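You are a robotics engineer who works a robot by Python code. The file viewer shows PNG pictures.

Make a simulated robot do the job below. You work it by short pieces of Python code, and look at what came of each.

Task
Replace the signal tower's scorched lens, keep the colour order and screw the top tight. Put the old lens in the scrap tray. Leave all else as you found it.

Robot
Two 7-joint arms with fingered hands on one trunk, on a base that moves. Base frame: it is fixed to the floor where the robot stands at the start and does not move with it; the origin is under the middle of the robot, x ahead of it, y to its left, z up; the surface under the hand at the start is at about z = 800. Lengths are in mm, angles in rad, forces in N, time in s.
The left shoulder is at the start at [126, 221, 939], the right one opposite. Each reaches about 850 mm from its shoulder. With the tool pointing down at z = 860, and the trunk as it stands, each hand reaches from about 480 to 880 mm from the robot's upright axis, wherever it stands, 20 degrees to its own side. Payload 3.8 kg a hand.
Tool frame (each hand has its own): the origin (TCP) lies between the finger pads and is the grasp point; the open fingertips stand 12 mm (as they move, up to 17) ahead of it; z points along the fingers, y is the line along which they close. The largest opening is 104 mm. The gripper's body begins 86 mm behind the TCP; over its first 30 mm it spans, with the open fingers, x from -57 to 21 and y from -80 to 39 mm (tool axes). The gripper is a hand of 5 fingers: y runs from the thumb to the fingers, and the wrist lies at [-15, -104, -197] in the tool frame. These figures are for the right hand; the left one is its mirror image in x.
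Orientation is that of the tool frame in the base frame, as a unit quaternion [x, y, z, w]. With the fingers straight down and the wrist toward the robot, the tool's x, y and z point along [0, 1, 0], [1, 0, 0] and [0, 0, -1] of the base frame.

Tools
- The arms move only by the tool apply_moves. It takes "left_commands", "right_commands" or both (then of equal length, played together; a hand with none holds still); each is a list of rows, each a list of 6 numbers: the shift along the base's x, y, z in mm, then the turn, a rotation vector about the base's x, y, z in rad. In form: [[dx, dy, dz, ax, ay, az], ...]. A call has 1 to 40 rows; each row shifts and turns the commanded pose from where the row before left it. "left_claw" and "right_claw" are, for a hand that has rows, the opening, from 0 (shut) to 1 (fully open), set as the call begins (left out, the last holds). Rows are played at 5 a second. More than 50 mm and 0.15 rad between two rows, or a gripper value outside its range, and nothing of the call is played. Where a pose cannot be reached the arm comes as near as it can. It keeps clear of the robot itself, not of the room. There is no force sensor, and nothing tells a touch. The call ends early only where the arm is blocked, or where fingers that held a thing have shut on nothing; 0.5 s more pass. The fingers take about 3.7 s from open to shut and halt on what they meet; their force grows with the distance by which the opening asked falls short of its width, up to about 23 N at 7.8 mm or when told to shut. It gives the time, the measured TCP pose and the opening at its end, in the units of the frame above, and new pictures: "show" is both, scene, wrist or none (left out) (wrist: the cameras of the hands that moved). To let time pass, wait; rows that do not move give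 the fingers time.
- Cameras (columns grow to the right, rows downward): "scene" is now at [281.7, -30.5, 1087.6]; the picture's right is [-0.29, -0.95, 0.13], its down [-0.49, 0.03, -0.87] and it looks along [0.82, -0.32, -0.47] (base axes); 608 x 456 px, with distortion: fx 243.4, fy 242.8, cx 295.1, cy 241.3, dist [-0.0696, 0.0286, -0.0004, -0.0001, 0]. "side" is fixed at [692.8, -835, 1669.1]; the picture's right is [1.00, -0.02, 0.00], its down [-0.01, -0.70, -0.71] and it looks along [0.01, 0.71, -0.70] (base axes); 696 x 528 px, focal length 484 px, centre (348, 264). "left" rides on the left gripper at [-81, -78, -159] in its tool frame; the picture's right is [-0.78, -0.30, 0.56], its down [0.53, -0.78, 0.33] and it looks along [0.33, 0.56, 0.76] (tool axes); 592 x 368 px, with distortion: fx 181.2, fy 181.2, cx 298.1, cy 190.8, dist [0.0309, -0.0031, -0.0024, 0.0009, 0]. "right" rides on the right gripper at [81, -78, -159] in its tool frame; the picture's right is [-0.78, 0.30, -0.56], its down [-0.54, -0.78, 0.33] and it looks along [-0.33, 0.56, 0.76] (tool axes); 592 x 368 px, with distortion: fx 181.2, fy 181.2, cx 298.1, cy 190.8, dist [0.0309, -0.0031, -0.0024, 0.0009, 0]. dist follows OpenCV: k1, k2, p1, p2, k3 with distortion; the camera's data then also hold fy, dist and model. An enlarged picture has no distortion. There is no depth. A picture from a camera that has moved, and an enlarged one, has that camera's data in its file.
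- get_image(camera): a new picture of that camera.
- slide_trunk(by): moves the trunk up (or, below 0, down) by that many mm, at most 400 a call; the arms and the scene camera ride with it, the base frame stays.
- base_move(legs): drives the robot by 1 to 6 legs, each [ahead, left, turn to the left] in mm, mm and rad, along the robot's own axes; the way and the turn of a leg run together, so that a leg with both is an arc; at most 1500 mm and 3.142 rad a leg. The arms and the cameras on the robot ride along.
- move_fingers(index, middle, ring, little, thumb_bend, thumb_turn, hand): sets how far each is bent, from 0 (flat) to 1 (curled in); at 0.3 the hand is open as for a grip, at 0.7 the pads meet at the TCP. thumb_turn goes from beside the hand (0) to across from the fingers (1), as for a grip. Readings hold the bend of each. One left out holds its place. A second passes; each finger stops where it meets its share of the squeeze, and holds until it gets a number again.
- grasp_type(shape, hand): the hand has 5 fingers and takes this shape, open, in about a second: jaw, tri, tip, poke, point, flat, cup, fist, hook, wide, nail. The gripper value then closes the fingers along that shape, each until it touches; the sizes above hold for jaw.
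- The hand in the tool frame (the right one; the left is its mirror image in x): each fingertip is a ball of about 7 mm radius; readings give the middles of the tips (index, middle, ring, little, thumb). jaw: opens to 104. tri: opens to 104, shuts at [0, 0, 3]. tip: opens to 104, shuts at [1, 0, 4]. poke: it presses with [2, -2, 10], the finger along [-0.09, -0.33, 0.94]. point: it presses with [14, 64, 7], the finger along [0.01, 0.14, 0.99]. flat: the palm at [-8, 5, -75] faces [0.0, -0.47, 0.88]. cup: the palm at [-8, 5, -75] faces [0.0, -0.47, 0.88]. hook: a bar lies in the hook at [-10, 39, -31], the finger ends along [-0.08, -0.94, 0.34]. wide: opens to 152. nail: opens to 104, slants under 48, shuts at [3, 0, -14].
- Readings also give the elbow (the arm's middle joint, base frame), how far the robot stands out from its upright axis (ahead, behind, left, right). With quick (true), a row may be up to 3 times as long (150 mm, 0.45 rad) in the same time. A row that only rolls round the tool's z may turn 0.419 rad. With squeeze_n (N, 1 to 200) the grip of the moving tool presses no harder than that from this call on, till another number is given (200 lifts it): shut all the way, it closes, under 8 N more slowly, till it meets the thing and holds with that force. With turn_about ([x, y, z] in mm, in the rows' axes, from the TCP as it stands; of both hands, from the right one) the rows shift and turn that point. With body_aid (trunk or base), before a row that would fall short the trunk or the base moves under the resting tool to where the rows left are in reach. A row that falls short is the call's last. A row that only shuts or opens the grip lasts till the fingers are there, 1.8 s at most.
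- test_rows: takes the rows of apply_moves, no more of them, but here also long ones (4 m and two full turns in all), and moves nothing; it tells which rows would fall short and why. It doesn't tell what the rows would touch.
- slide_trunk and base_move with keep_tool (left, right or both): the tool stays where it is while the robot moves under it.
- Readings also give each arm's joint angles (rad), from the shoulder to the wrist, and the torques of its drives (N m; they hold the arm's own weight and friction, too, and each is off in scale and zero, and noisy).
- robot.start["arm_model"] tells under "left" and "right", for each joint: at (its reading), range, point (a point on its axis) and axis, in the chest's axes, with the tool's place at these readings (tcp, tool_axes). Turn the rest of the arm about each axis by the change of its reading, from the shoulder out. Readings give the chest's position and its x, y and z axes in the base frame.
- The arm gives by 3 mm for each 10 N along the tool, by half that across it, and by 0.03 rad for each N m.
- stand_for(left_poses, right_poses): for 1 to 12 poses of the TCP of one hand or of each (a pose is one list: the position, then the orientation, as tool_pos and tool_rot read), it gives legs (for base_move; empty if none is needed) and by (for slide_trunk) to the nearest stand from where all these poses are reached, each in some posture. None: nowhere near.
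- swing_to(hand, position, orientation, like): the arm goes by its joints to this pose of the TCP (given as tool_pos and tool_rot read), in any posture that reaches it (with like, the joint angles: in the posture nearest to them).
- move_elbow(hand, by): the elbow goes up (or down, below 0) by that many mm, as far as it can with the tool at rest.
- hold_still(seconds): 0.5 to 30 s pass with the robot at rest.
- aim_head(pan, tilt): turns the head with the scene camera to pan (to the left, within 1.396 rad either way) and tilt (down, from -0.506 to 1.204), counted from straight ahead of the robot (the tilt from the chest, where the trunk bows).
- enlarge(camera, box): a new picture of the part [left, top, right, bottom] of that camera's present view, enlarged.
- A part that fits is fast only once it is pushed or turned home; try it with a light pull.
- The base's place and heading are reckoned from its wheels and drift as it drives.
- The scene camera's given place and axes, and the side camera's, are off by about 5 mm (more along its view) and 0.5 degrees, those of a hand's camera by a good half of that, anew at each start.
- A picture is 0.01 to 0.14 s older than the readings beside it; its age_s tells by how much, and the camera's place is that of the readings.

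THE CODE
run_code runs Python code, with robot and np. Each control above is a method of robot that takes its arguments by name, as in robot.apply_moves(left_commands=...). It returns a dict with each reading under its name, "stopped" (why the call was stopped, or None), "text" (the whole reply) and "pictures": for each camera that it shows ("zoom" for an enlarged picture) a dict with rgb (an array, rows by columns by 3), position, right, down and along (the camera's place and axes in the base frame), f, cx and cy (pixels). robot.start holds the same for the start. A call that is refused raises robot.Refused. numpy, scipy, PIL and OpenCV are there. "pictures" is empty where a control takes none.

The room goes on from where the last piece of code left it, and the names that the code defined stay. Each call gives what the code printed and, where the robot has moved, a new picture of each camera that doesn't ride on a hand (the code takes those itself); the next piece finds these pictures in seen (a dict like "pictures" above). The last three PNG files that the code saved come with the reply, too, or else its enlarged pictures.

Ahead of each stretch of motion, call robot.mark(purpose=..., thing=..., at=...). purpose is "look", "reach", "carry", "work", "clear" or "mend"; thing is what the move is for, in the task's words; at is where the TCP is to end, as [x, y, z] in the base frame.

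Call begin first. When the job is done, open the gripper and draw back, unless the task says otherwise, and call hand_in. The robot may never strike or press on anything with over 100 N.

Request:
begin()

```text
The code runs in /workdir/runs/start0.
clock: 0.0
left_tool_pos: [513.2, 304.5, 1140.3]
left_tool_rot: [0.708, 0.707, 0.0, 0.0]
left_grip_width: 103.8
left_shape: jaw
left_bend: [0.3, 0.3, 0.3, 0.3, 0.3, 0.97]
left_fingertips: [[-6.3, 57.5, 2.5], [10.7, 59.0, 3.5], [28.1, 59.3, 0.2], [43.7, 56.7, -19.8], [-0.3, -59.8, 1.6]]
left_joint angles: [2.632, 0.941, -1.122, 1.477, 1.52, -2.011, 0.524]
left_joint torques: [10.12, -4.55, 4.81, -0.93, -0.37, 0.73, 0.0]
left_elbow: [273.8, 443.4, 1063.6]
right_tool_pos: [562.1, -162.7, 1204.0]
right_tool_rot: [0.708, 0.707, 0.0, -0.001]
right_grip_width: 103.8
right_shape: jaw
right_bend: [0.3, 0.3, 0.3, 0.3, 0.3, 0.97]
right_fingertips: [[6.1, 58.1, 2.3], [-10.9, 59.3, 3.9], [-27.3, 59.1, -0.2], [-42.6, 56.4, -19.9], [0.1, -58.5, 2.4]]
right_joint angles: [2.728, 0.421, -1.14, 1.018, -1.756, 2.007, -2.567]
right_joint torques: [12.04, -0.23, 4.21, -0.35, -0.42, -0.81, 0.08]
right_elbow: [322.5, -316.5, 1135.1]
trunk travel left (down, up): [-52.0, 405.0]
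robot x, y, heading: [0.4, 0.9, 0.001]
stands out: [638.0, 316.0, 515.0, 393.0]
chest position: [90.3, 0.3, 955.4]
chest axes: [[0.9112, 0.0, -0.412], [0.0, 1.0, -0.0001], [0.412, 0.0001, 0.9112]]
head pan, tilt: [-0.326, 0.087]
at 0 s; pictures: scene, side
```

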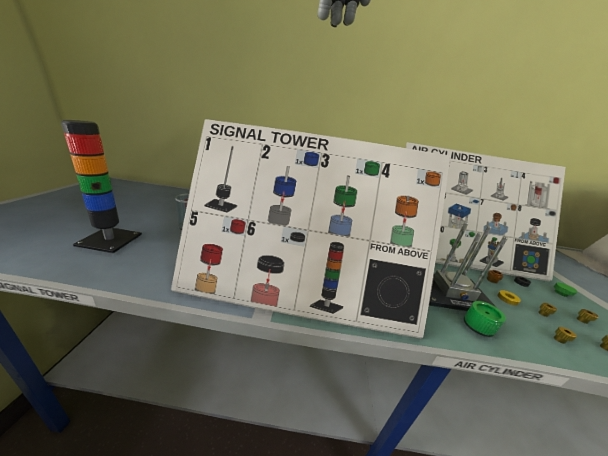

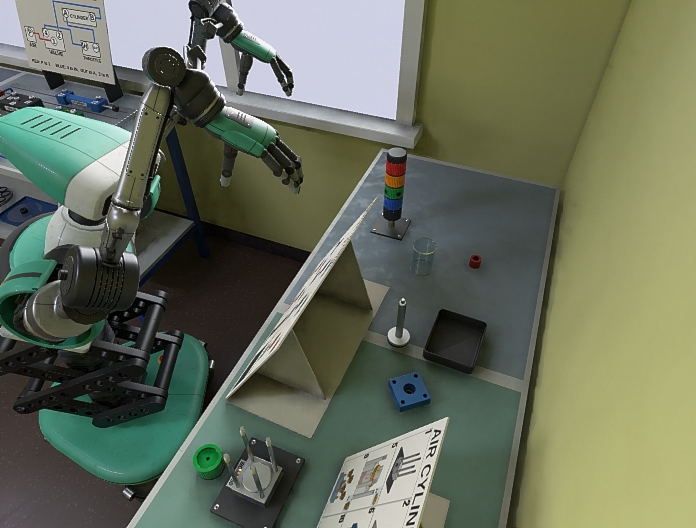

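```python
from PIL import Image
import cv2
def sv(p,n): Image.fromarray(p['rgb']).save(n)
print(robot.start.keys())
for k,v in robot.start['pictures'].items(): print(k,{a:b for a,b in v.items() if a!='rgb'})
r=robot.enlarge(camera='scene',box=[160,110,460,345]); sv(r['pictures']['zoom'],'a.png'); print({a:b for a,b in r['pictures']['zoom'].items() if a!='rgb'}, r['pictures']['zoom']['rgb'].shape)
r=robot.enlarge(camera='scene',box=[20,110,220,260]); sv(r['pictures']['zoom'],'b.png')
r=robot.enlarge(camera='side',box=[340,130,540,400]); sv(r['pictures']['zoom'],'c.png')
print(robot.start['arm_model'])
```

```text
dict_keys(['stopped', 'text', 'clock', 'left_tool_pos', 'left_tool_rot', 'left_grip_width', 'left_shape', 'left_bend', 'left_fingertips', 'left_joint angles', 'left_joint torques', 'left_elbow', 'right_tool_pos', 'right_tool_rot', 'right_grip_width', 'right_shape', 'right_bend', 'right_fingertips', 'right_joint angles', 'right_joint torques', 'right_elbow', 'trunk travel left (down, up)', 'robot x, y, heading', 'stands out', 'chest position', 'chest axes', 'head pan, tilt', 'pictures', 'arm_model'])
scene {'position': array([ 281.7,  -30.5, 1087.6]), 'right': array([-0.2922, -0.9472,  0.1322]), 'down': array([-0.4851,  0.0277, -0.874 ]), 'along': array([ 0.8242, -0.3195, -0.4675]), 'f': 243.4, 'cx': 295.1, 'cy': 241.3, 'fy': 242.8, 'dist': array([-0.0696,  0.0286, -0.0004, -0.0001,  0.    ]), 'model': 'radial', 'age_s': 0.044}
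right {'position': array([ 484.5,  -82.9, 1361.5]), 'right': array([ 0.2966, -0.777 ,  0.5553]), 'down': array([-0.7774, -0.5341, -0.3323]), 'along': array([ 0.5547, -0.3332, -0.7624]), 'f': 181.2, 'cx': 298.1, 'cy': 190.8, 'fy': 181.2, 'dist': array([ 0.0309, -0.0031, -0.0024,  0.0009,  0.    ]), 'model': 'radial', 'age_s': 0.029}
left {'position': array([ 435.5,  222. , 1300.1]), 'right': array([-0.2964, -0.777 , -0.5554]), 'down': array([-0.7773,  0.5342, -0.3325]), 'along': array([ 0.555 ,  0.3331, -0.7623]), 'f': 181.2, 'cx': 298.1, 'cy': 190.8, 'fy': 181.2, 'dist': array([ 0.0309, -0.0031, -0.0024,  0.0009,  0.    ]), 'model': 'radial', 'age_s': 0.034}
side {'position': array([ 692.8, -835. , 1669.1]), 'right': array([ 0.9998, -0.0209,  0.    ]), 'down': array([-0.0146, -0.7006, -0.7134]), 'along': array([ 0.0149,  0.7133, -0.7007]), 'f': 483.6, 'cx': 348.0, 'cy': 264.0, 'age_s': 0.049}
{'position': array([ 281.7,  -30.5, 1087.6]), 'right': array([-0.2922, -0.9472,  0.1322]), 'down': array([-0.4851,  0.0277, -0.874 ]), 'along': array([ 0.8242, -0.3195, -0.4675]), 'f': 452.3, 'cx': 274.4, 'cy': 253.9, 'age_s': 0.044} (454, 608, 3)
{'left': {'at': [2.63178, 0.94056, -1.12172, 1.47602, 1.52001, -2.0101, 0.52308], 'range': [[-1.15192, 2.96706], [-0.40143, 2.56563], [-2.56563, 2.56563], [0.03491, 2.51327], [-2.86234, 2.86234], [-2.00713, 2.00713], [-3.00197, 3.00197]], 'point': [[39.5, 152.0, 0.1], [39.5, 221.0, 0.1], [64.7, 291.8, 45.2], [122.7, 441.3, 175.5], [131.6, 419.1, 281.8], [132.3, 318.3, 480.8], [180.6, 318.3, 454.4]], 'axis': [[0.0, -1.0, -0.0001], [-0.8731, 0.0, 0.4876], [-0.2873, -0.8079, -0.5145], [0.9575, -0.2558, -0.133], [-0.0032, 0.4521, -0.892], [-0.2394, -0.8664, -0.4382], [-0.8774, -0.0002, 0.4798]], 'slides': [False, False, False, False, False, False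, False], 'tcp': [308.7, 303.3, 344.1], 'tool_axes': [[-0.0004, 1.0, -0.0001], [0.9112, 0.0004, 0.412], [0.412, 0.0, -0.9112]]}, 'right': {'at': [2.72778, 0.4201, -1.1404, 1.01805, -1.75598, 2.00765, -2.56738], 'range': [[-1.15192, 2.96706], [-0.40143, 2.56563], [-2.56563, 2.56563], [0.03491, 2.51327], [-2.86234, 2.86234], [-2.00713, 2.00713], [-3.00197, 3.00197]], 'point': [[39.5, -152.1, 0.1], [39.5, -221.2, 0.1], [71.7, -256.9, 73.4], [139.8, -315.7, 259.3], [152.0, -287.2, 363.8], [150.7, -177.4, 558.0], [199.0, -177.4, 531.5]], 'axis': [[0.0, -1.0, -0.0001], [0.9157, 0.0, -0.4018], [0.3669, -0.4078, 0.8361], [-0.9006, -0.3809, 0.2093], [-0.0058, 0.4922, 0.8705], [-0.2613, 0.8395, -0.4764], [0.8771, 0.0004, -0.4803]], 'slides': [False, False, False, False, False, False, False], 'tcp': [327.1, -162.3, 421.1], 'tool_axes': [[-0.0005, 1.0, 0.0], [0.9115, 0.0004, 0.4114], [0.4114, 0.0002, -0.9115]]}}
at 0 s; pictures: a.png, b.png, c.png
```

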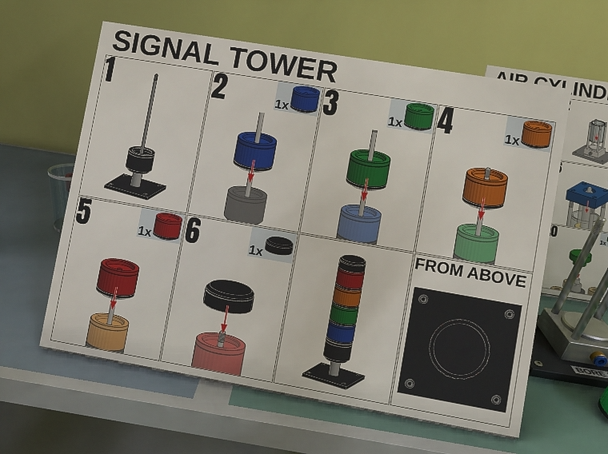

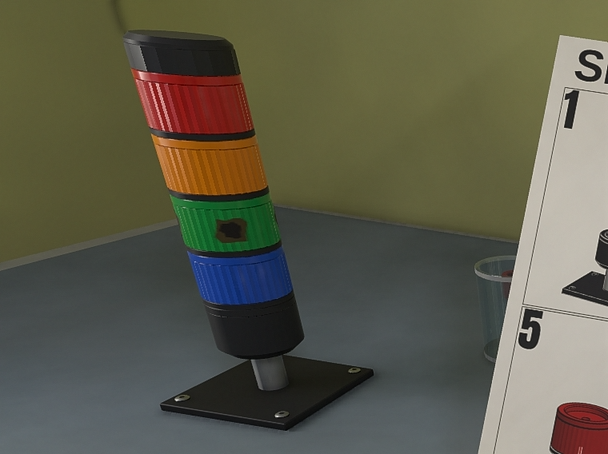

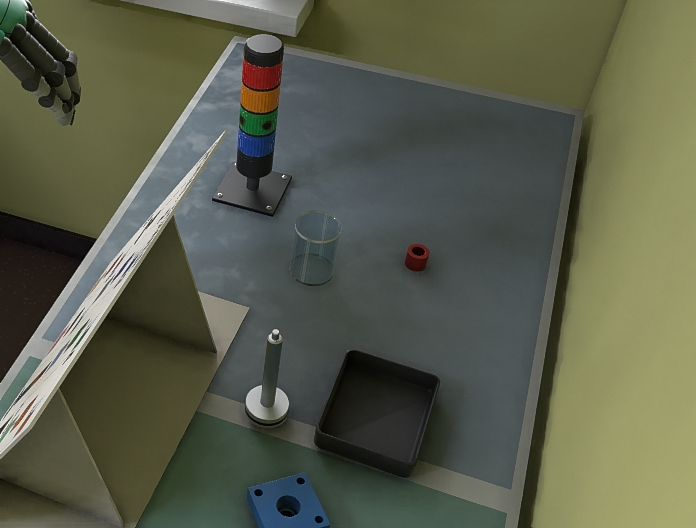

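```python
r=robot.enlarge(camera='scene',box=[420,220,608,380]); sv(r['pictures']['zoom'],'a.png')
r=robot.enlarge(camera='side',box=[170,410,320,528]); sv(r['pictures']['zoom'],'b.png')
im=np.vstack([robot.start['pictures']['left']['rgb'],robot.start['pictures']['right']['rgb']]); Image.fromarray(im).resize((888,1104)).save('c.png')
```

```text
at 0 s; pictures: a.png, b.png, c.png
```

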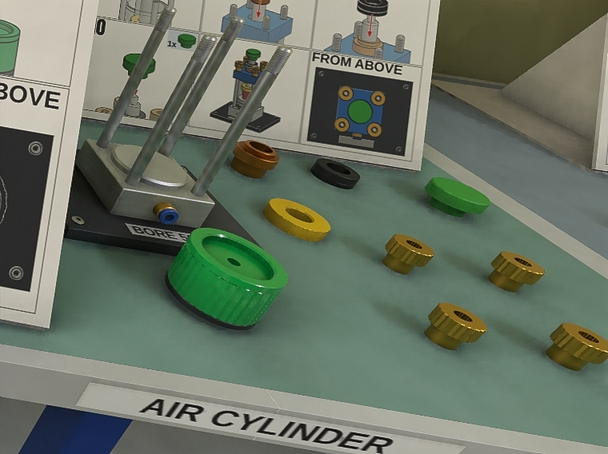

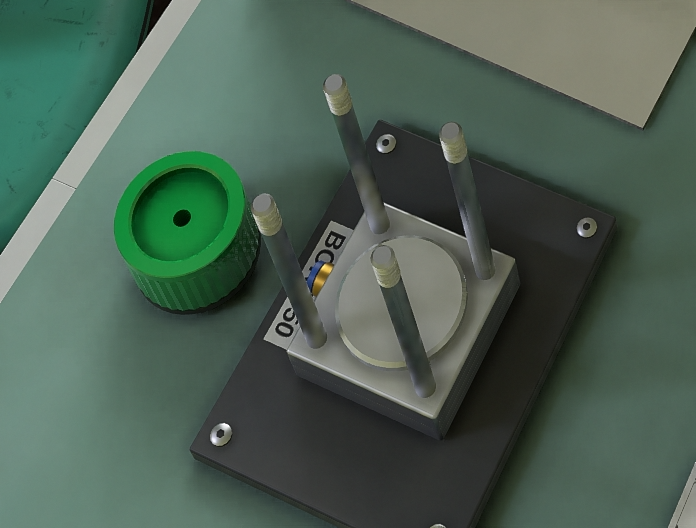

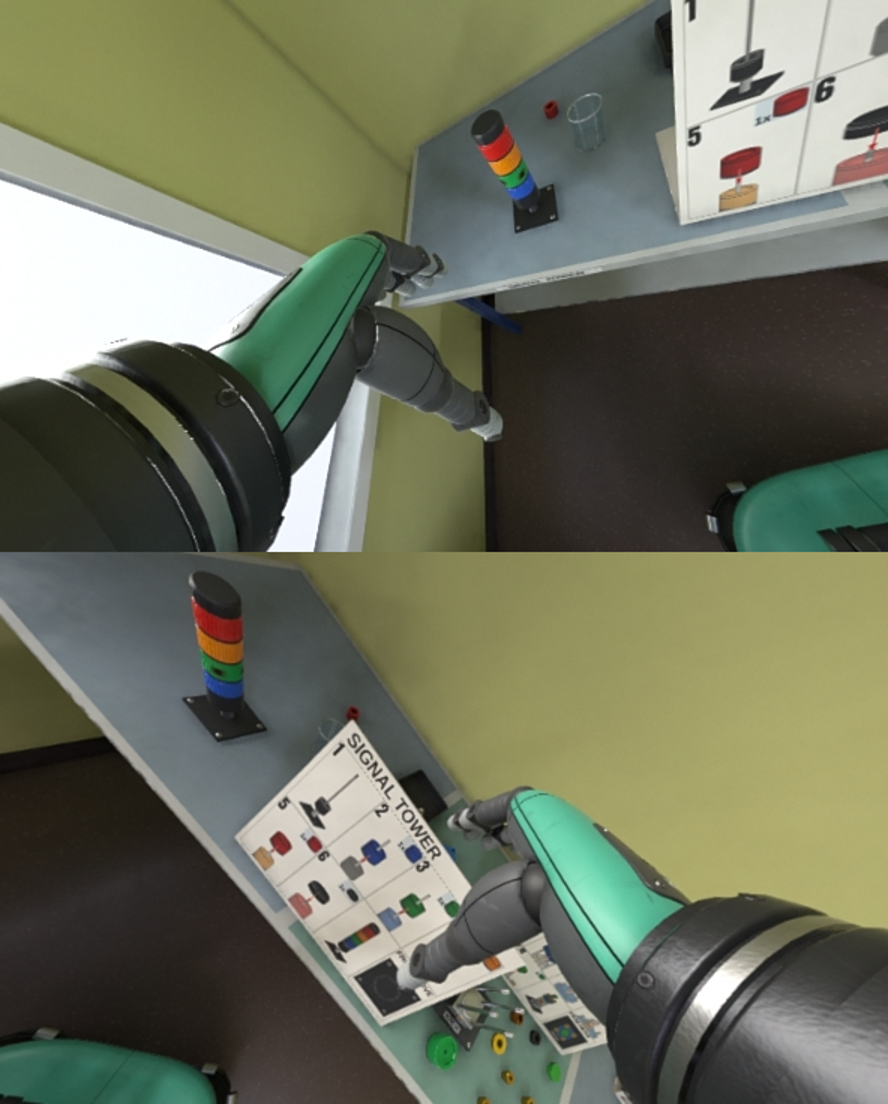

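```python
from scipy.spatial.transform import Rotation as Rot
np.set_printoptions(precision=3,suppress=True,linewidth=150)
def ray(p,u,v):
    K=np.array([[p['f'],0,p['cx']],[0,p.get('fy',p['f']),p['cy']],[0,0,1.]])
    if 'dist' in p:
        x,y=cv2.undistortPointsIter(np.array([[[u,v]]],float),K,np.array(p['dist']),None,None,(3,100,1e-9))[0,0]
    else: x,y=(u-p['cx'])/p['f'],(v-p['cy'])/p['f']
    d=p['right']*x+p['down']*y+p['along']
    return np.array(p['position'],float),d/np.linalg.norm(d)
def onz(p,u,v,z):
    o,d=ray(p,u,v); return o+d*(z-o[2])/d[2]
def proj(p,X):
    X=np.atleast_2d(X)-p['position']
    z=X@p['along']; x=X@p['right']/z; y=X@p['down']/z
    if 'dist' in p:
        k1,k2,p1,p2,k3=p['dist']; r2=x*x+y*y; s=1+k1*r2+k2*r2**2+k3*r2**3
        x,y=x*s+2*p1*x*y+p2*(r2+2*x*x), y*s+p1*(r2+2*y*y)+2*p2*x*y
    return np.stack([p['cx']+p['f']*x,p['cy']+p.get('fy',p['f'])*y],1)
def tri(*obs):
    A=np.zeros((3,3));b=np.zeros(3);rs=[ray(*o) for o in obs]
    for o,d in rs:
        M=np.eye(3)-np.outer(d,d);A+=M;b+=M@o
    X=np.linalg.solve(A,b)
    return X,[round(float(np.linalg.norm(np.cross(X-o,d))),1) for o,d in rs]
def zoom(cam,box,name=None):
    p=robot.enlarge(camera=cam,box=[int(b) for b in box])['pictures']['zoom']
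    if name: sv(p,name)
    return p
S0=robot.start['pictures']
zA=zoom('scene',[20,110,220,260])
zB=zoom('side',[330,140,470,246],'a.png')
zC=zoom('side',[400,295,510,380],'b.png')
zD=zoom('left',[280,60,440,160],'c.png')
print(onz(S0['side'],391,227,806),onz(S0['scene'],108,239,806))
```

```text
[832.949 186.964 806.   ] [811.239 185.44  806.   ]
at 0 s; pictures: a.png, b.png, c.png
```

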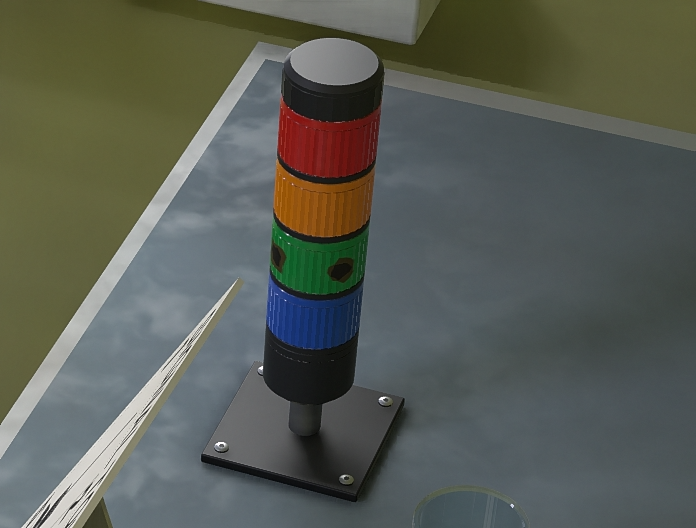

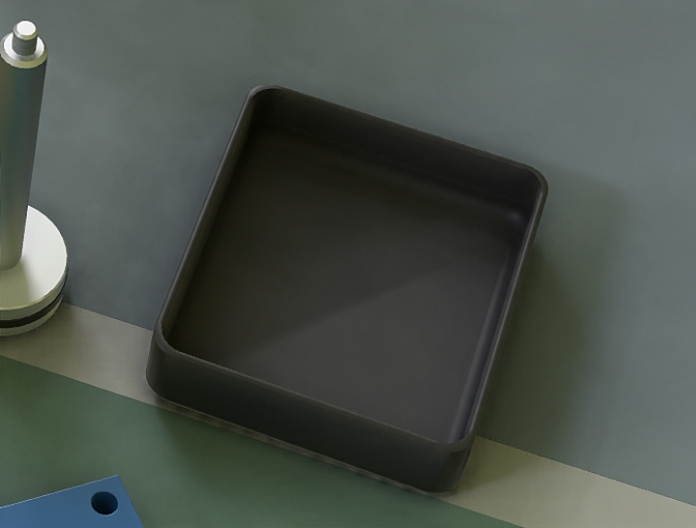

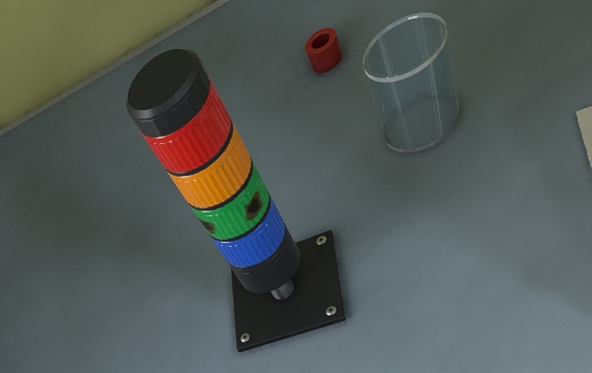

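```python
zE=zoom('right',[70,5,270,130],'a.png')
print('FL',tri((zB,261,370),(zA,182,398),(zD,244,338)))
print('FR',tri((zB,221,446),(zA,282,414),(zD,331,311)))
print('BR',tri((zB,346,479),(zA,354,370),(zD,321,240)))
print('top',tri((zB,334,62),(zA,178,38),(zD,163,80)))
sd=S0['side'];sc=S0['scene']
print('spare',tri((sd,208.5,458),(sc,486,311)))
for n,(u,v) in dict(edge1=(128,527),edge2=(383,149),corner=(561,188),backedge=(509,527),glass=(423,268),redsp=(475,264),piston=(398,338),blue=(409,394),b1=(226,400),b2=(311,438),b3=(389,287),tray1=(424,358),tray2=(472,374),spare=(210,467),cylbase=(255,487)).items():
    print(n,onz(sd,u,v,800))
print('board top L',tri((sd,378.5,196),(sc,205,120)))
print('board top R',onz(sc,426,336,800), onz(sc,170,291,800))
```

```text
FL (array([812.689, 235.754, 806.643]), [4.2, 6.3, 4.7])
FR (array([785.008, 169.319, 807.009]), [4.3, 6.1, 4.4])
BR (array([851.383, 141.284, 806.857]), [3.8, 6.4, 5.0])
top (array([ 833.26 ,  189.289, 1034.89 ]), [4.5, 6.7, 5.3])
spare (array([ 458.392, -465.739,  838.323]), [0.8, 0.8])
edge1 [ 335.26  -562.141  800.   ]
edge2 [841.287 602.536 800.   ]
corner [1368.418  367.236  800.   ]
backedge [ 964.076 -575.286  800.   ]
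glass [901.693  31.226 800.   ]
redsp [1036.944   42.92   800.   ]
piston [ 817.324 -186.892  800.   ]
blue [ 826.297 -326.35   800.   ]
b1 [ 460.002 -332.1    800.   ]
b2 [ 632.117 -414.856  800.   ]
b3 [809.885 -32.649 800.   ]
tray1 [ 867.978 -240.837  800.   ]
tray2 [ 962.641 -282.521  800.   ]
spare [ 452.506 -465.541  800.   ]
cylbase [ 537.407 -502.225  800.   ]
board top L (array([ 773.487,  -18.309, 1060.507]), [2.9, 2.9])
board top R [ 462.505 -351.674  800.   ] [631.949  42.537 800.   ]
at 0 s; pictures: a.png
```

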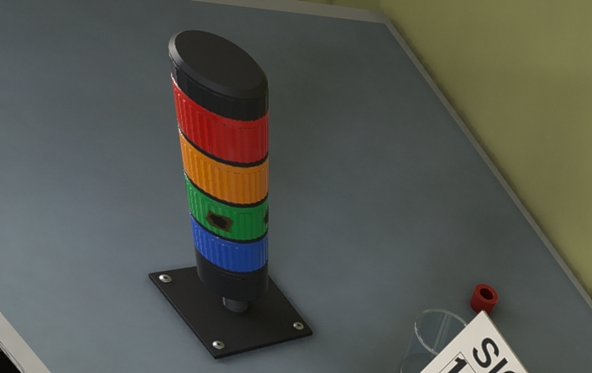

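```python
zF=zoom('side',[0,280,300,520],'a.png')
zG=zoom('left',[280,130,592,368],'b.png')
zH=zoom('right',[0,100,330,368],'c.png')
for k in ['trunk travel left (down, up)','stands out']: print(robot.start[k])
print([m for m in dir(robot) if not m.startswith('_')])
```

```text
[-52.0, 405.0]
[638.0, 316.0, 515.0, 393.0]
['Refused', 'start']
at 0 s; pictures: a.png, b.png, c.png
```

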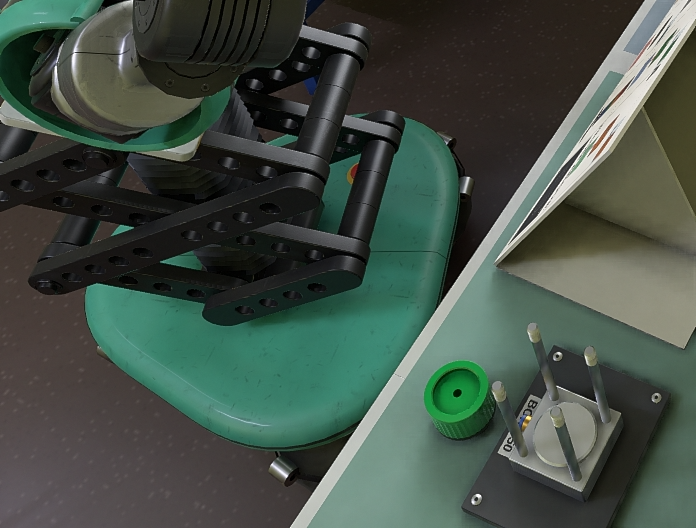

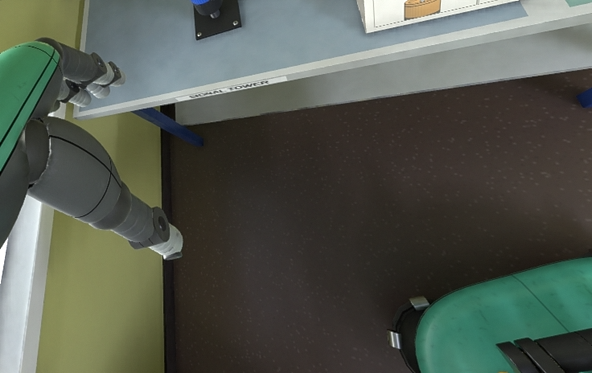

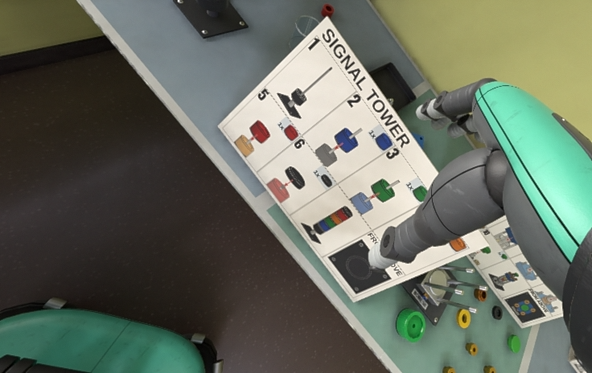

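```python
from scipy.optimize import least_squares
zS1=zoom('scene',[420,220,608,380]); zS2=zoom('side',[170,410,320,528]); zS3=zoom('scene',[160,110,460,345]); zS4=zoom('side',[340,130,540,400])
def corr(p,c):
    # c: rotvec in camera axes (3), translation in camera axes (3)
    Rc=np.stack([p['right'],p['down'],p['along']],1)
    R2=Rc@Rot.from_rotvec(c[:3]).as_matrix()
    q=dict(p); q['right'],q['down'],q['along']=R2.T; q['position']=p['position']+Rc@c[3:6]
    return q
OBS={
'FL':[('side',zB,261,370),('scene',zA,182,398),('left',zD,244,338),('right',zE,165,277.5)],
'FR':[('side',zB,221,446),('scene',zA,282,414),('left',zD,331,311),('right',zE,218,344)],
'BR':[('side',zB,346,479),('scene',zA,354,370),('left',zD,321,240),('right',zE,298,325)],
'top':[('side',zB,334,62),('scene',zA,178,36),('left',zD,163,80),('right',zE,216,60)],
'spare':[('side',zS2,179,214),('scene',zS1,237,258)],
'bTL':[('side',zB,240,279),('scene',zS3,103,21),('right',zE,484,311)],
'bBL':[('scene',zS3,40,346),('left',zG,366,32),('right',zH,219,128)],
'bBR':[('scene',zS3,519,437),('side',zF,496,263),('right',zH,356,301)],
'red':[('side',zS4,418,251),('left',zD,321,41),('right',zE,485,293)],
'rodFL':[('side',zS2,263,202),('scene',zS1,205,36)],
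'rodFR':[('side',zS2,383,253),('scene',zS1,284,48)],
}
cams=['side','scene','left','right']
names=list(OBS)
X0=np.array([tri(*[o[1:] for o in OBS[n]])[0] for n in names])
def res(x):
    C=x[:24].reshape(4,6);X=x[24:].reshape(-1,3);r=[]
    for i,n in enumerate(names):
        for c,p,u,v in OBS[n]:
            r+=list((proj(corr(p,C[cams.index(c)]),X[i])[0]-[u,v])/1.0)
    for i,s in enumerate([1,1,.55,.55]):
        r+=list(C[i,:3]/(0.006*s))+list(C[i,3:]/(np.array([3.5,3.5,6])*s))
    return np.array(r)
s=least_squares(res,np.r_[np.zeros(24),X0.ravel()],x_scale='jac',loss='soft_l1')
C=s.x[:24].reshape(4,6);X=s.x[24:].reshape(-1,3);CAL=dict(zip(cams,C))
print(C);print(np.round(res(s.x)[:-24],1))
P0=dict(zip(names,X))
sdc=corr(sd,CAL['side'])
e1,e2=onz(sdc,128,527,800),onz(sdc,383,149,800); d=(e2-e1)/np.linalg.norm(e2-e1); th=np.arctan2(d[1],d[0])-np.pi/2; print('heading',th)
RB=Rot.from_rotvec([0,0,th]).as_matrix()
def B(X): return RB.T@np.array(X,float)
def W(X): return RB@np.array(X,float)
for n in names: print(n,P0[n],B(P0[n]))
for n,(u,v) in dict(edge1=(128,527),edge2=(383,149),corner=(561,188),glass=(423,268),redsp=(475,264),piston=(398,338),blue=(409,394),b2=(311,438),b3=(389,287)).items(): print(n,B(onz(sdc,u,v,800)))
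for u,v in [(255,84),(553,168),(468,452),(150,345)]: print('tray',B(onz(corr(zC,CAL['side']),u,v,830)))
print('tray bottom',B(onz(corr(zC,CAL['side']),145,398,800)))
print('base front',tri((zF,465,185),(zG,420,302),(zH,57,303)), tri((zF,284,470),(zH,219,368)))
print('seam',tri((zF,446,252),(zG,513,275),(zH,130,320)))
print('leg L',B(onz(zG,203,146,0)),'leg M',B(onz(zG,580,103,0)))
print('wall',B(onz(zG,176,200,0)),B(onz(zG,176,360,0)))
print('other bench leg',B(onz(sdc,203,254,0)),onz(sdc,203,254,0))
for z in (150,250,350): print('shelf',z,B(onz(zG,400,96,z)),B(onz(sc,200,416,z)))
for z in (800,850,900): print('sill',B(onz(sdc,415,137,z)))
```

```text
[[-0.002  0.001 -0.006  0.003  0.925  2.856]
 [ 0.004 -0.002  0.008  2.341 -2.83   1.939]
 [-0.002 -0.     0.001 -0.849  0.831  1.2  ]
 [-0.002  0.002 -0.     0.304  0.427  0.409]]
[  1.3  -0.2  -0.4  -0.1   1.3  -0.4  -1.2   1.2  -0.1   0.   -0.3   0.   -0.4  -0.4   0.2   0.6  -0.   -0.1   0.2  -0.1  -0.1   0.3   0.1   0.
  -0.5   0.3  -0.1   0.1  -0.6  -0.    0.6  -0.2   0.3  -0.1   0.3   0.2   0.1  -0.2   1.    0.4  -0.3  -0.1   0.4  -0.2   0.3   1.3  -0.1  -1.7
  -1.1  -0.7  -2.1   0.6  -0.3   0.2  -0.4   0.2   0.1   0.3   0.8  -0.7   1.   -0.2  87.    0.7  -0.8   0.3 -62.   -0.8]
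heading -0.4068589818369466
FL [813.908 234.065 808.254] [654.841 537.042 808.254]
FR [786.664 168.354 807.982] [655.825 465.915 807.982]
BR [852.689 140.236 808.058] [727.587 466.22  808.058]
top [ 832.708  187.127 1036.808] [ 690.681  501.376 1036.808]
spare [ 459.861 -469.71   839.301] [ 608.199 -249.387  839.301]
bTL [ 772.617  -24.633 1064.598] [ 719.295  283.123 1064.598]
bBL [638.4    38.534 805.29 ] [571.038 288.02  805.29 ]
bBR [ 462.644 -340.054  806.793] [ 559.446 -129.215  806.793]
red [1032.673   34.743  824.605] [934.626 440.563 824.605]
rodFL [ 520.592 -518.195  957.858] [ 683.159 -269.882  957.858]
rodFR [ 557.049 -524.759  931.199] [ 719.237 -261.483  931.199]
edge1 [ 536.621 -384.693  800.   ]
edge2 [536.621 876.983 800.   ]
corner [1110.673  876.231  800.   ]
glass [817.684 382.049 800.   ]
redsp [936.509 447.069 800.   ]
piston [827.205 149.523 800.   ]
blue [890.728  25.968 800.   ]
b2 [ 748.651 -132.303  800.   ]
b3 [759.281 287.044 800.   ]
tray [894.131 241.723 830.   ]
tray [1001.547  244.357  830.   ]
tray [998.088 115.679 830.   ]
tray [890.534 116.655 830.   ]
tray bottom [892.306 116.629 800.   ]
base front (array([222.475, 167.422, 192.168]), [2.6, 3.3, 5.7]) (array([ 126.055, -281.999,  218.142]), [51.7, 51.7])
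seam (array([241.611,  -2.634, 272.725]), [3.1, 4.2, 6.9])
leg L [617.162 819.2     0.   ] leg M [ 637.151 -240.948    0.   ]
wall [380.21  962.936   0.   ] [-202.744  983.307    0.   ]
other bench leg [-363.733  861.428    0.   ] [  6.849 935.047   0.   ]
shelf 150 [678.903 137.708 150.   ] [669.783 329.305 150.   ]
shelf 250 [647.01  158.446 250.   ] [627.226 303.085 250.   ]
shelf 350 [615.116 179.185 350.   ] [584.67  276.865 350.   ]
sill [613.39 994.1  800.  ]
sill [633.747 908.376 850.   ]
sill [654.104 822.652 900.   ]
at 0 s; pictures: 016_zoom.png, 017_zoom.png, 018_zoom.png
```

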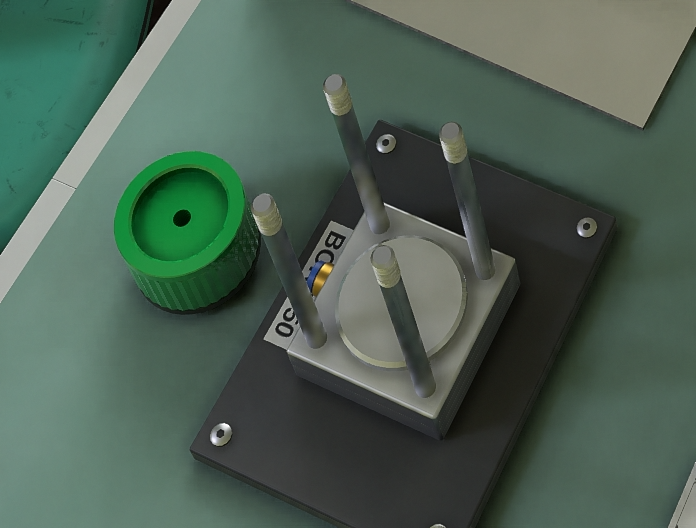

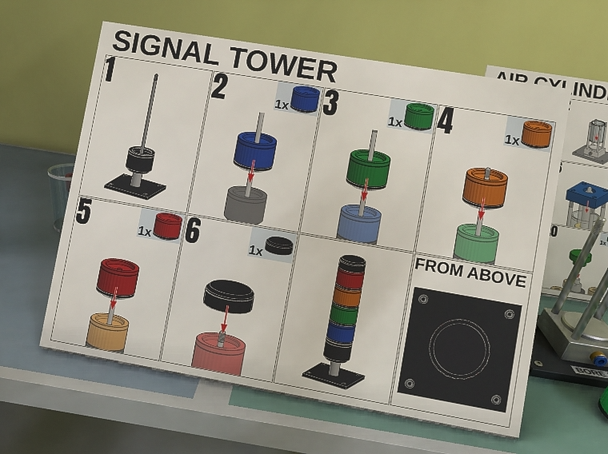

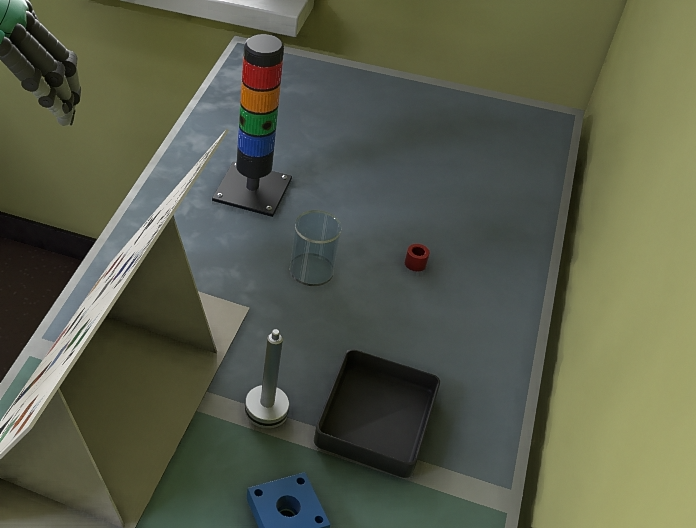

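```python
for k in ('rodFL','rodFR'): OBS.pop(k)
names=list(OBS)
X0=np.array([tri(*[o[1:] for o in OBS[n]])[0] for n in names])
s=least_squares(res,np.r_[np.zeros(24),X0.ravel()],x_scale='jac',loss='soft_l1')
C=s.x[:24].reshape(4,6);X=s.x[24:].reshape(-1,3);CAL=dict(zip(cams,C));P0=dict(zip(names,X))
print(C)
for n in names: print(n,P0[n],B(P0[n]))
def circ(c,r,n=None,N=120):
    t=np.linspace(0,2*np.pi,N); 
    n=np.array([0,0,1.]) if n is None else np.array(n)/np.linalg.norm(n)
    u=np.cross(n,[0,1,0] if abs(n[1])<.9 else [1,0,0]);u/=np.linalg.norm(u);v=np.cross(n,u)
    return np.array(c)+r*(np.outer(np.cos(t),u)+np.outer(np.sin(t),v))
def overlay(p,curves,name,sc=1.5,col=(255,255,0)):
    im=cv2.resize(p['rgb'],None,fx=sc,fy=sc,interpolation=cv2.INTER_CUBIC).copy()
    for c in curves:
        for u,v in proj(p,c): 
            if abs(u)<5000 and abs(v)<5000: cv2.circle(im,(int(round((u+.5)*sc-.5)),int(round((v+.5)*sc-.5))),1,col,-1)
    if name: Image.fromarray(im).save(name)
    return im
T=(P0['FL']+P0['BR'])/2; T=(T+P0['top'])/2; print(T)
zAc=corr(zA,CAL['scene']); zBc=corr(zB,CAL['side'])
def axdist(p,u,v,c):
    o,d=ray(p,u,v); n=np.cross(d,[0,0,1]); n/=np.linalg.norm(n); return (o-c)@n
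print('radii',axdist(zAc,152,132,T),axdist(zAc,255,132,T),axdist(zBc,275,190,T),axdist(zBc,374,190,T))
def oncyl(p,u,v,c,r):
    o,d=ray(p,u,v); oo=(o-c)[:2];dd=d[:2]; A=dd@dd;Bq=2*oo@dd;Cq=oo@oo-r*r
    return o+d*(-Bq-np.sqrt(Bq*Bq-4*A*Cq))/(2*A)
for u,v in [(185,77),(203,134),(204,141),(218,196),(219,202),(232,251),(233,257),(245,303),(258,359)]: print(oncyl(zAc,u,v,T,27)[2].round(1),end=' ')
print()
for u,v in [(330,122),(326,177),(325,184),(321,237),(320,243),(316,295),(316,300),(312,349)]: print(oncyl(zBc,u,v,T,27)[2].round(1),end=' ')
z2=corr(zS2,CAL['side']); print('\nspare dia',np.linalg.norm(onz(z2,114,220,839.3)-onz(z2,245,208,839.3)),'recess',np.linalg.norm(onz(z2,131,218,839.3)-onz(z2,227,210,839.3)),'hole',np.linalg.norm(onz(z2,173,218,835)-onz(z2,191,218,835)))
z1=corr(zS1,CAL['scene'])
print('hole',tri((z2,182,218),(z1,234,262)))
for a,b in [((335,82),(165,10)),((263,202),(205,36)),((383,253),(284,48)),((451,131),(233,20)),((335,82),(205,36)),((263,202),(284,48))]:
    X,e=tri((z2,*a),(z1,*b));print(B(X),e)
zoom('scene',[455,295,515,340],'a.png'); zoom('scene',[200,140,310,230],'b.png'); zoom('scene',[185,230,300,315],'c.png')
r=robot.test_rows(left_commands=[[100,0,-50,0,0,0]]);print(r)
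```

```text
[[-0.003  0.002 -0.006 -0.243  0.833  2.416]
 [ 0.003 -0.002  0.007  2.412 -3.224  2.086]
 [-0.002 -0.     0.001 -0.863  0.884  1.359]
 [-0.002  0.002 -0.     0.312  0.416  0.608]]
FL [814.349 234.365 807.57 ] [655.128 537.493 807.57 ]
FR [787.066 168.562 807.338] [656.112 466.266 807.338]
BR [853.144 140.431 807.4  ] [727.929 466.579 807.4  ]
top [ 833.06   187.272 1036.422] [ 690.947  501.649 1036.422]
spare [ 460.033 -470.114  839.196] [ 608.517 -249.691  839.196]
bTL [ 772.85   -24.634 1064.323] [ 719.51   283.214 1064.323]
bBL [638.66   38.588 804.857] [571.255 288.172 804.857]
bBR [ 462.832 -340.374  806.56 ] [ 559.745 -129.434  806.56 ]
red [1033.255   34.861  824.015] [935.113 440.902 824.015]
[833.403 187.335 921.954]
radii -24.033185677821734 24.9322072725735 -24.339640759438446 25.677430712557477
1017.8 986.9 983.0 950.7 947.0 916.0 912.1 880.8 840.0 
1019.9 988.3 984.1 952.3 948.6 916.0 912.8 880.9 
spare dia 49.82180410538078 recess 36.545229453973896 hole 6.9740301211342715
hole (array([ 460.376, -470.16 ,  835.762]), [0.0, 0.0])
[ 690.378 -211.707  956.438] [14.6, 14.6]
[ 689.21  -249.609  943.31 ] [20.1, 20.1]
[ 714.116 -276.349  942.863] [14.6, 14.6]
[ 718.62  -237.605  956.336] [16.4, 16.4]
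[ 680.931 -220.447  950.09 ] [1.6, 1.6]
[ 680.652 -267.654  950.67 ] [0.6, 0.6]
{'stopped': None, 'text': 'every row is in reach\nleft fingertips at the last pose, as now bent (base frame): [[671.0, 297.0, 1088.0], [672.0, 314.0, 1087.0], [673.0, 331.0, 1091.0], [670.0, 346.0, 1110.0], [554.0, 303.0, 1089.0]]', 'every row is in reach': '', 'left fingertips at the last pose, as now bent (base frame)': [[671.0, 297.0, 1088.0], [672.0, 314.0, 1087.0], [673.0, 331.0, 1091.0], [670.0, 346.0, 1110.0], [554.0, 303.0, 1089.0]], 'pictures': {}}
at 0 s; pictures: scene, side, a.png, b.png, c.png
```

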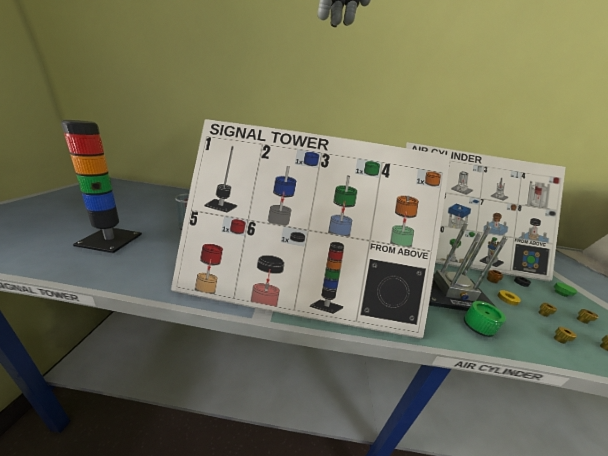

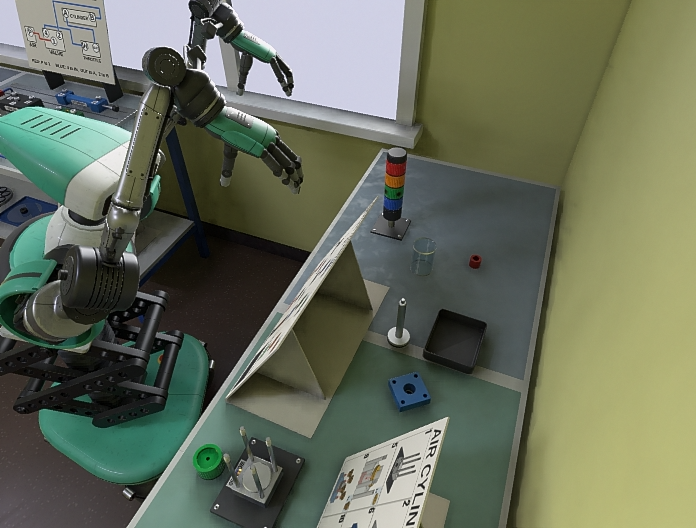

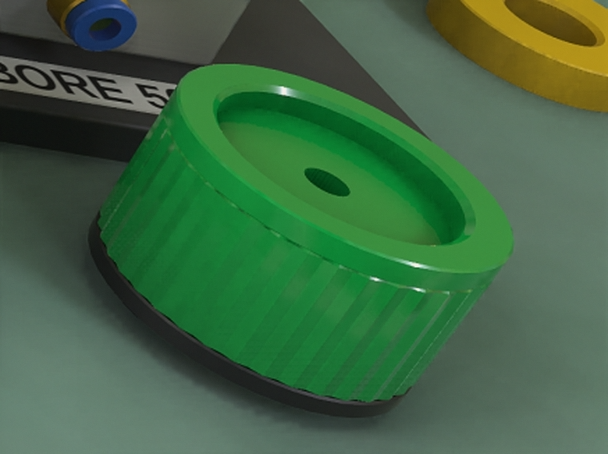

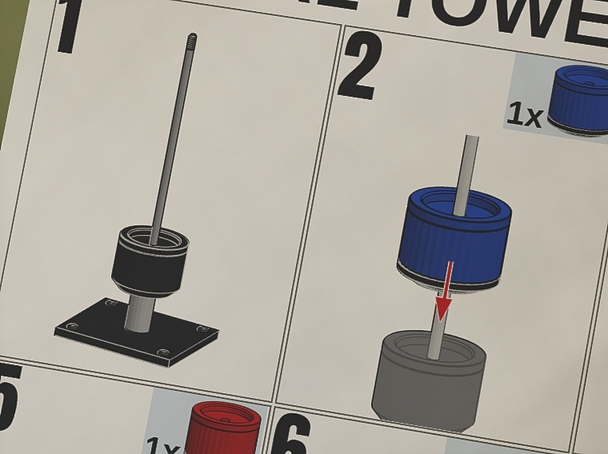

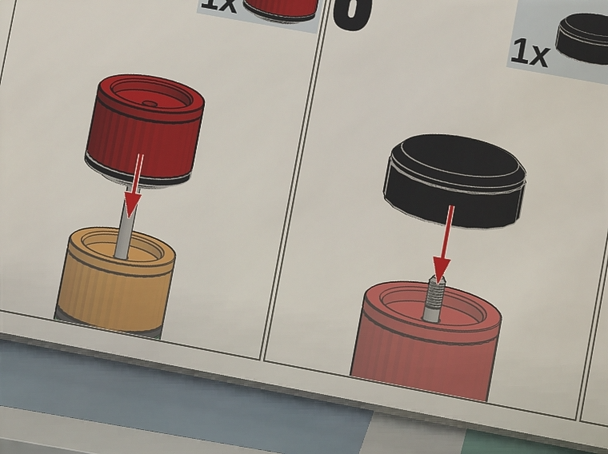

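```python
AM=robot.start['arm_model']
def rv(a,t):
    a=np.array(a,float);a/=np.linalg.norm(a);K=np.array([[0,-a[2],a[1]],[a[2],0,-a[0]],[-a[1],a[0],0]]);return np.eye(3)+np.sin(t)*K+(1-np.cos(t))*K@K
def fk(h,q):
    m=AM[h];R=np.eye(3);t=np.zeros(3);pts=[];axs=[]
    for i in range(7):
        p=np.array(m['point'][i]);pts.append(R@p+t);axs.append(R@np.array(m['axis'][i]))
        Ri=rv(m['axis'][i],q[i]-m['at'][i]);t=R@(p-Ri@p)+t;R=R@Ri
    return R@np.array(m['tcp'])+t,R@np.array(m['tool_axes']).T,np.array(pts),np.array(axs)
def ik(h,p,Rt,q0,n=60):
    q=np.array(q0,float);lim=np.array(AM[h]['range'])
    for _ in range(n):
        P,R,pts,axs=fk(h,q);e=np.r_[(p-P)/200,Rot.from_matrix(Rt@R.T).as_rotvec()]
        if np.linalg.norm(e)<2e-3: return q,True
        J=np.vstack([np.cross(axs,P-pts).T/200,axs.T])
        dq=J.T@np.linalg.solve(J@J.T+0.003*np.eye(6),e)
        bad=((q<=lim[:,0]+1e-6)&(dq<0))|((q>=lim[:,1]-1e-6)&(dq>0))
        if bad.any():
            J[:,bad]=0;dq=J.T@np.linalg.solve(J@J.T+0.003*np.eye(6),e)
        q=np.clip(q+dq*min(1,0.4/np.abs(dq).max()),lim[:,0],lim[:,1])
    return q,False
st=robot.start
cp=np.array(st['chest position']);cR=np.array(st['chest axes']).T
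for h in ('left','right'):
    P,R,pts,axs=fk(h,st[h+'_joint angles']);print(cp+cR@P,st[h+'_tool_pos'],cp+cR@pts[3],st[h+'_elbow']); print((pts-P)@R, axs@R)
    print(fk(h,np.zeros(7))[2])
def Rz(t): return rv([0,0,1],t)
RD=np.array([[0,1,0],[1,0,0],[0,0,-1.]]).T
def tool(h,yaw,tilt=0):
    # yaw: direction of tool y; tilt about y, index side up
    return Rz(yaw)@RD@rv([0,1,0],tilt if h=='right' else -tilt)
print(tool('right',0,0.6),tool('left',0,0.6))
def pose(p,R): return list(map(float,p))+list(map(float,Rot.from_matrix(R).as_quat()))
for z in (1500,1700,1900): print(robot.stand_for(right_poses=[pose([600,-200,z],tool('right',-1.57,1.57))])['text'])
```

```text
[ 513.094  303.721 1141.587] [513.2, 304.5, 1140.3] [ 274.311  441.701 1064.69 ] [273.8, 443.4, 1063.6]
[[-150.971 -386.859  202.533]
 [ -81.971 -386.765  202.566]
 [ -11.188 -345.173  171.875]
 [ 138.28  -238.554   77.077]
 [ 115.995 -186.752  -16.153]
 [  15.057 -104.409 -197.238]
 [  15.04   -71.275 -153.283]] [[-1.    -0.001 -0.   ]
 [ 0.001 -0.595 -0.804]
 [-0.808 -0.474  0.35 ]
 [-0.257  0.818  0.515]
 [ 0.453 -0.369  0.812]
 [-0.866 -0.4    0.301]
 [ 0.    -0.602 -0.799]]
[[  39.5    152.       0.1  ]
 [  39.497  221.       0.113]
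 [  39.528  221.004  -87.532]
 [  69.245  221.091 -292.005]
 [  39.778  221.052 -396.903]
 [  39.928  221.138 -619.977]
 [  39.978  221.145 -675.021]]
[ 561.887 -162.296 1204.642] [562.1, -162.7, 1204.0] [ 324.402 -315.628 1134.101] [322.5, -316.5, 1135.1]
[[  10.063 -435.633  265.324]
 [ -59.037 -435.622  265.212]
 [ -94.716 -376.096  211.652]
 [-153.455 -237.484   70.251]
 [-124.91  -183.314  -19.931]
 [ -15.012 -104.474 -197.358]
 [ -15.036  -71.351 -153.333]] [[-1.     0.    -0.002]
 [-0.001  0.669  0.743]
 [-0.408  0.679 -0.611]
 [-0.38  -0.735 -0.562]
 [ 0.493  0.353 -0.795]
 [ 0.839 -0.434  0.327]
 [-0.     0.602  0.799]]
[[  39.5   -152.1      0.1  ]
 [  39.503 -221.2      0.087]
 [  39.497 -221.126  -87.573]
 [  69.146 -221.07  -291.962]
 [  39.638 -221.086 -396.893]
 [  39.713 -221.039 -619.988]
 [  39.776 -221.031 -675.08 ]]
[[ 0.     1.     0.   ]
 [ 0.825  0.     0.565]
 [ 0.565  0.    -0.825]] [[ 0.     1.     0.   ]
 [ 0.825  0.    -0.565]
 [-0.565  0.    -0.825]]
legs: []
by: 200.0
legs: [[75.0, 0.0, 0.0]]
by: 400.0
legs: [[375.0, 150.0, 0.0]]
by: 400.0
at 0 s; pictures: scene, side
```

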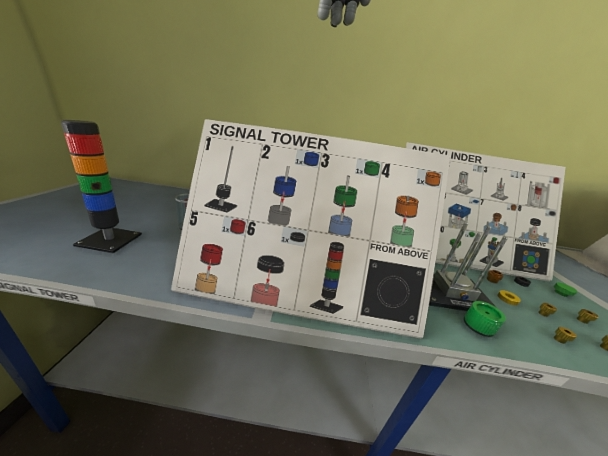

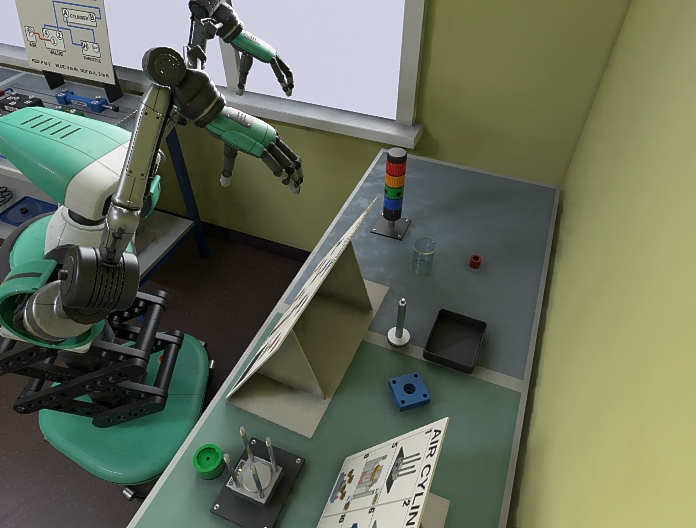

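```python
from scipy.spatial import cKDTree
# obstacle point cloud in bench coords
def quad(p0,p1,p3,step=10):
    p0,p1,p3=map(lambda x:np.array(x,float),(p0,p1,p3))
    return np.array([p0+u*(p1-p0)+v*(p3-p0) for u in np.linspace(0,1,int(np.linalg.norm(p1-p0)/step)+2) for v in np.linspace(0,1,int(np.linalg.norm(p3-p0)/step)+2)])
def cyl(a,b,r,z0,z1): return np.vstack([circ([a,b,z],r,N=max(6,int(r))) for z in np.linspace(z0,z1,int((z1-z0)/8)+2)])
sdc=corr(sd,CAL['side']);scc=corr(sc,CAL['scene'])
print('board2 TL',B(tri((sdc,448,417),(scc,406,143))[0]))
o,d=ray(sdc,402.5,298); pp=W([827,150,0]); t=((pp-o)[:2]@d[:2])/(d[:2]@d[:2]); print('piston top',B(o+t*d))
o,d=ray(sdc,425,246); pp=W([818,382,0]); t=((pp-o)[:2]@d[:2])/(d[:2]@d[:2]); print('glass top',B(o+t*d))
OB=dict(board=quad(B(P0['bBL']),B(P0['bBR']),B(P0['bTL'])),piston=np.vstack([cyl(827,150,8,800,925),cyl(827,150,25,800,820)]),glass=cyl(818,382,28,800,880),
 rods=np.vstack([cyl(a,b,4,830,952) for a in (681,728) for b in (-220,-268)]),board2=quad([740,-225,800],[740,-600,800],[880,-225,1060]))
KD={k:cKDTree(v) for k,v in OB.items()};KALL=cKDTree(np.vstack(list(OB.values())))
def seg(a,b,n=8): return np.linspace(a,b,n)
TR=np.array([946,180,833.])
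for zs in (1250,1300,1360,1420):
  for a_s in (330,380,430,480):
    out=[]
    for bs in (100,250,400):
        S=np.array([a_s,bs,zs]);best=(-99,0,0,0)
        for yaw in np.arange(-2,1,.15):
            R=tool('right',yaw,.55);w=TR+R@[-15,-104,-197];D=np.linalg.norm(w-S)
            if D>615: continue
            u=(w-S)/D;x=(294**2-329**2+D*D)/(2*D);r=np.sqrt(294**2-x*x);e1=np.cross(u,[0,0,1]);e1/=np.linalg.norm(e1);e2=np.cross(e1,u)
            for sw in (0,.5,1):
                E=S+x*u+r*(np.cos(sw)*e1+np.sin(sw)*e2)
                c=KALL.query(seg(E,w,20))[0].min()-42
                if c>best[0]: best=(round(c),round(yaw,2),sw,round(D))
        out.append(tuple(map(float,best)))
    print(zs,a_s,out)
```

```text
board2 TL [ 973.02  -142.799 1061.761]
piston top [826.184 149.822 932.243]
glass top [814.502 381.393 874.529]
1250 330 [(-2.0, 0.1, 1.0, 585.0), (-3.0, -1.85, 1.0, 595.0), (0.0, -1.85, 1.0, 599.0)]
1250 380 [(30.0, 0.4, 1.0, 580.0), (31.0, -2.0, 1.0, 570.0), (27.0, -2.0, 1.0, 571.0)]
1250 430 [(63.0, 0.7, 1.0, 577.0), (60.0, -2.0, 1.0, 527.0), (49.0, -2.0, 1.0, 527.0)]
1250 480 [(99.0, 0.85, 1.0, 553.0), (83.0, -2.0, 1.0, 484.0), (68.0, -2.0, 1.0, 485.0)]
1300 330 [(-6.0, -0.05, 1.0, 593.0), (-7.0, -1.7, 1.0, 601.0), (-9.0, -1.7, 1.0, 608.0)]
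1300 380 [(28.0, 0.25, 1.0, 584.0), (28.0, -2.0, 1.0, 595.0), (29.0, -2.0, 1.0, 595.0)]
1300 430 [(63.0, 0.55, 1.0, 581.0), (60.0, -2.0, 1.0, 553.0), (52.0, -2.0, 1.0, 553.0)]
1300 480 [(100.0, 0.85, 1.0, 578.0), (84.0, -2.0, 1.0, 513.0), (71.0, -2.0, 1.0, 513.0)]
1360 330 [(-16.0, -0.2, 1.0, 613.0), (-19.0, -1.4, 1.0, 608.0), (-99.0, 0.0, 0.0, 0.0)]
1360 380 [(19.0, 0.1, 1.0, 601.0), (16.0, -1.7, 1.0, 594.0), (19.0, -1.85, 1.0, 613.0)]
1360 430 [(54.0, 0.4, 1.0, 596.0), (54.0, -2.0, 1.0, 588.0), (51.0, -2.0, 1.0, 589.0)]
1360 480 [(92.0, 0.7, 1.0, 594.0), (82.0, -2.0, 1.0, 551.0), (72.0, -2.0, 1.0, 551.0)]
1420 330 [(-99.0, 0.0, 0.0, 0.0), (-99.0, 0.0, 0.0, 0.0), (-99.0, 0.0, 0.0, 0.0)]
1420 380 [(-2.0, -0.2, 1.0, 614.0), (-5.0, -1.4, 1.0, 609.0), (-99.0, 0.0, 0.0, 0.0)]
1420 430 [(35.0, 0.1, 1.0, 603.0), (33.0, -1.85, 1.0, 611.0), (34.0, -1.85, 1.0, 615.0)]
1420 480 [(73.0, 0.4, 1.0, 599.0), (71.0, -2.0, 1.0, 592.0), (68.0, -2.0, 1.0, 593.0)]
at 0 s; pictures: none, as the robot has not moved
```

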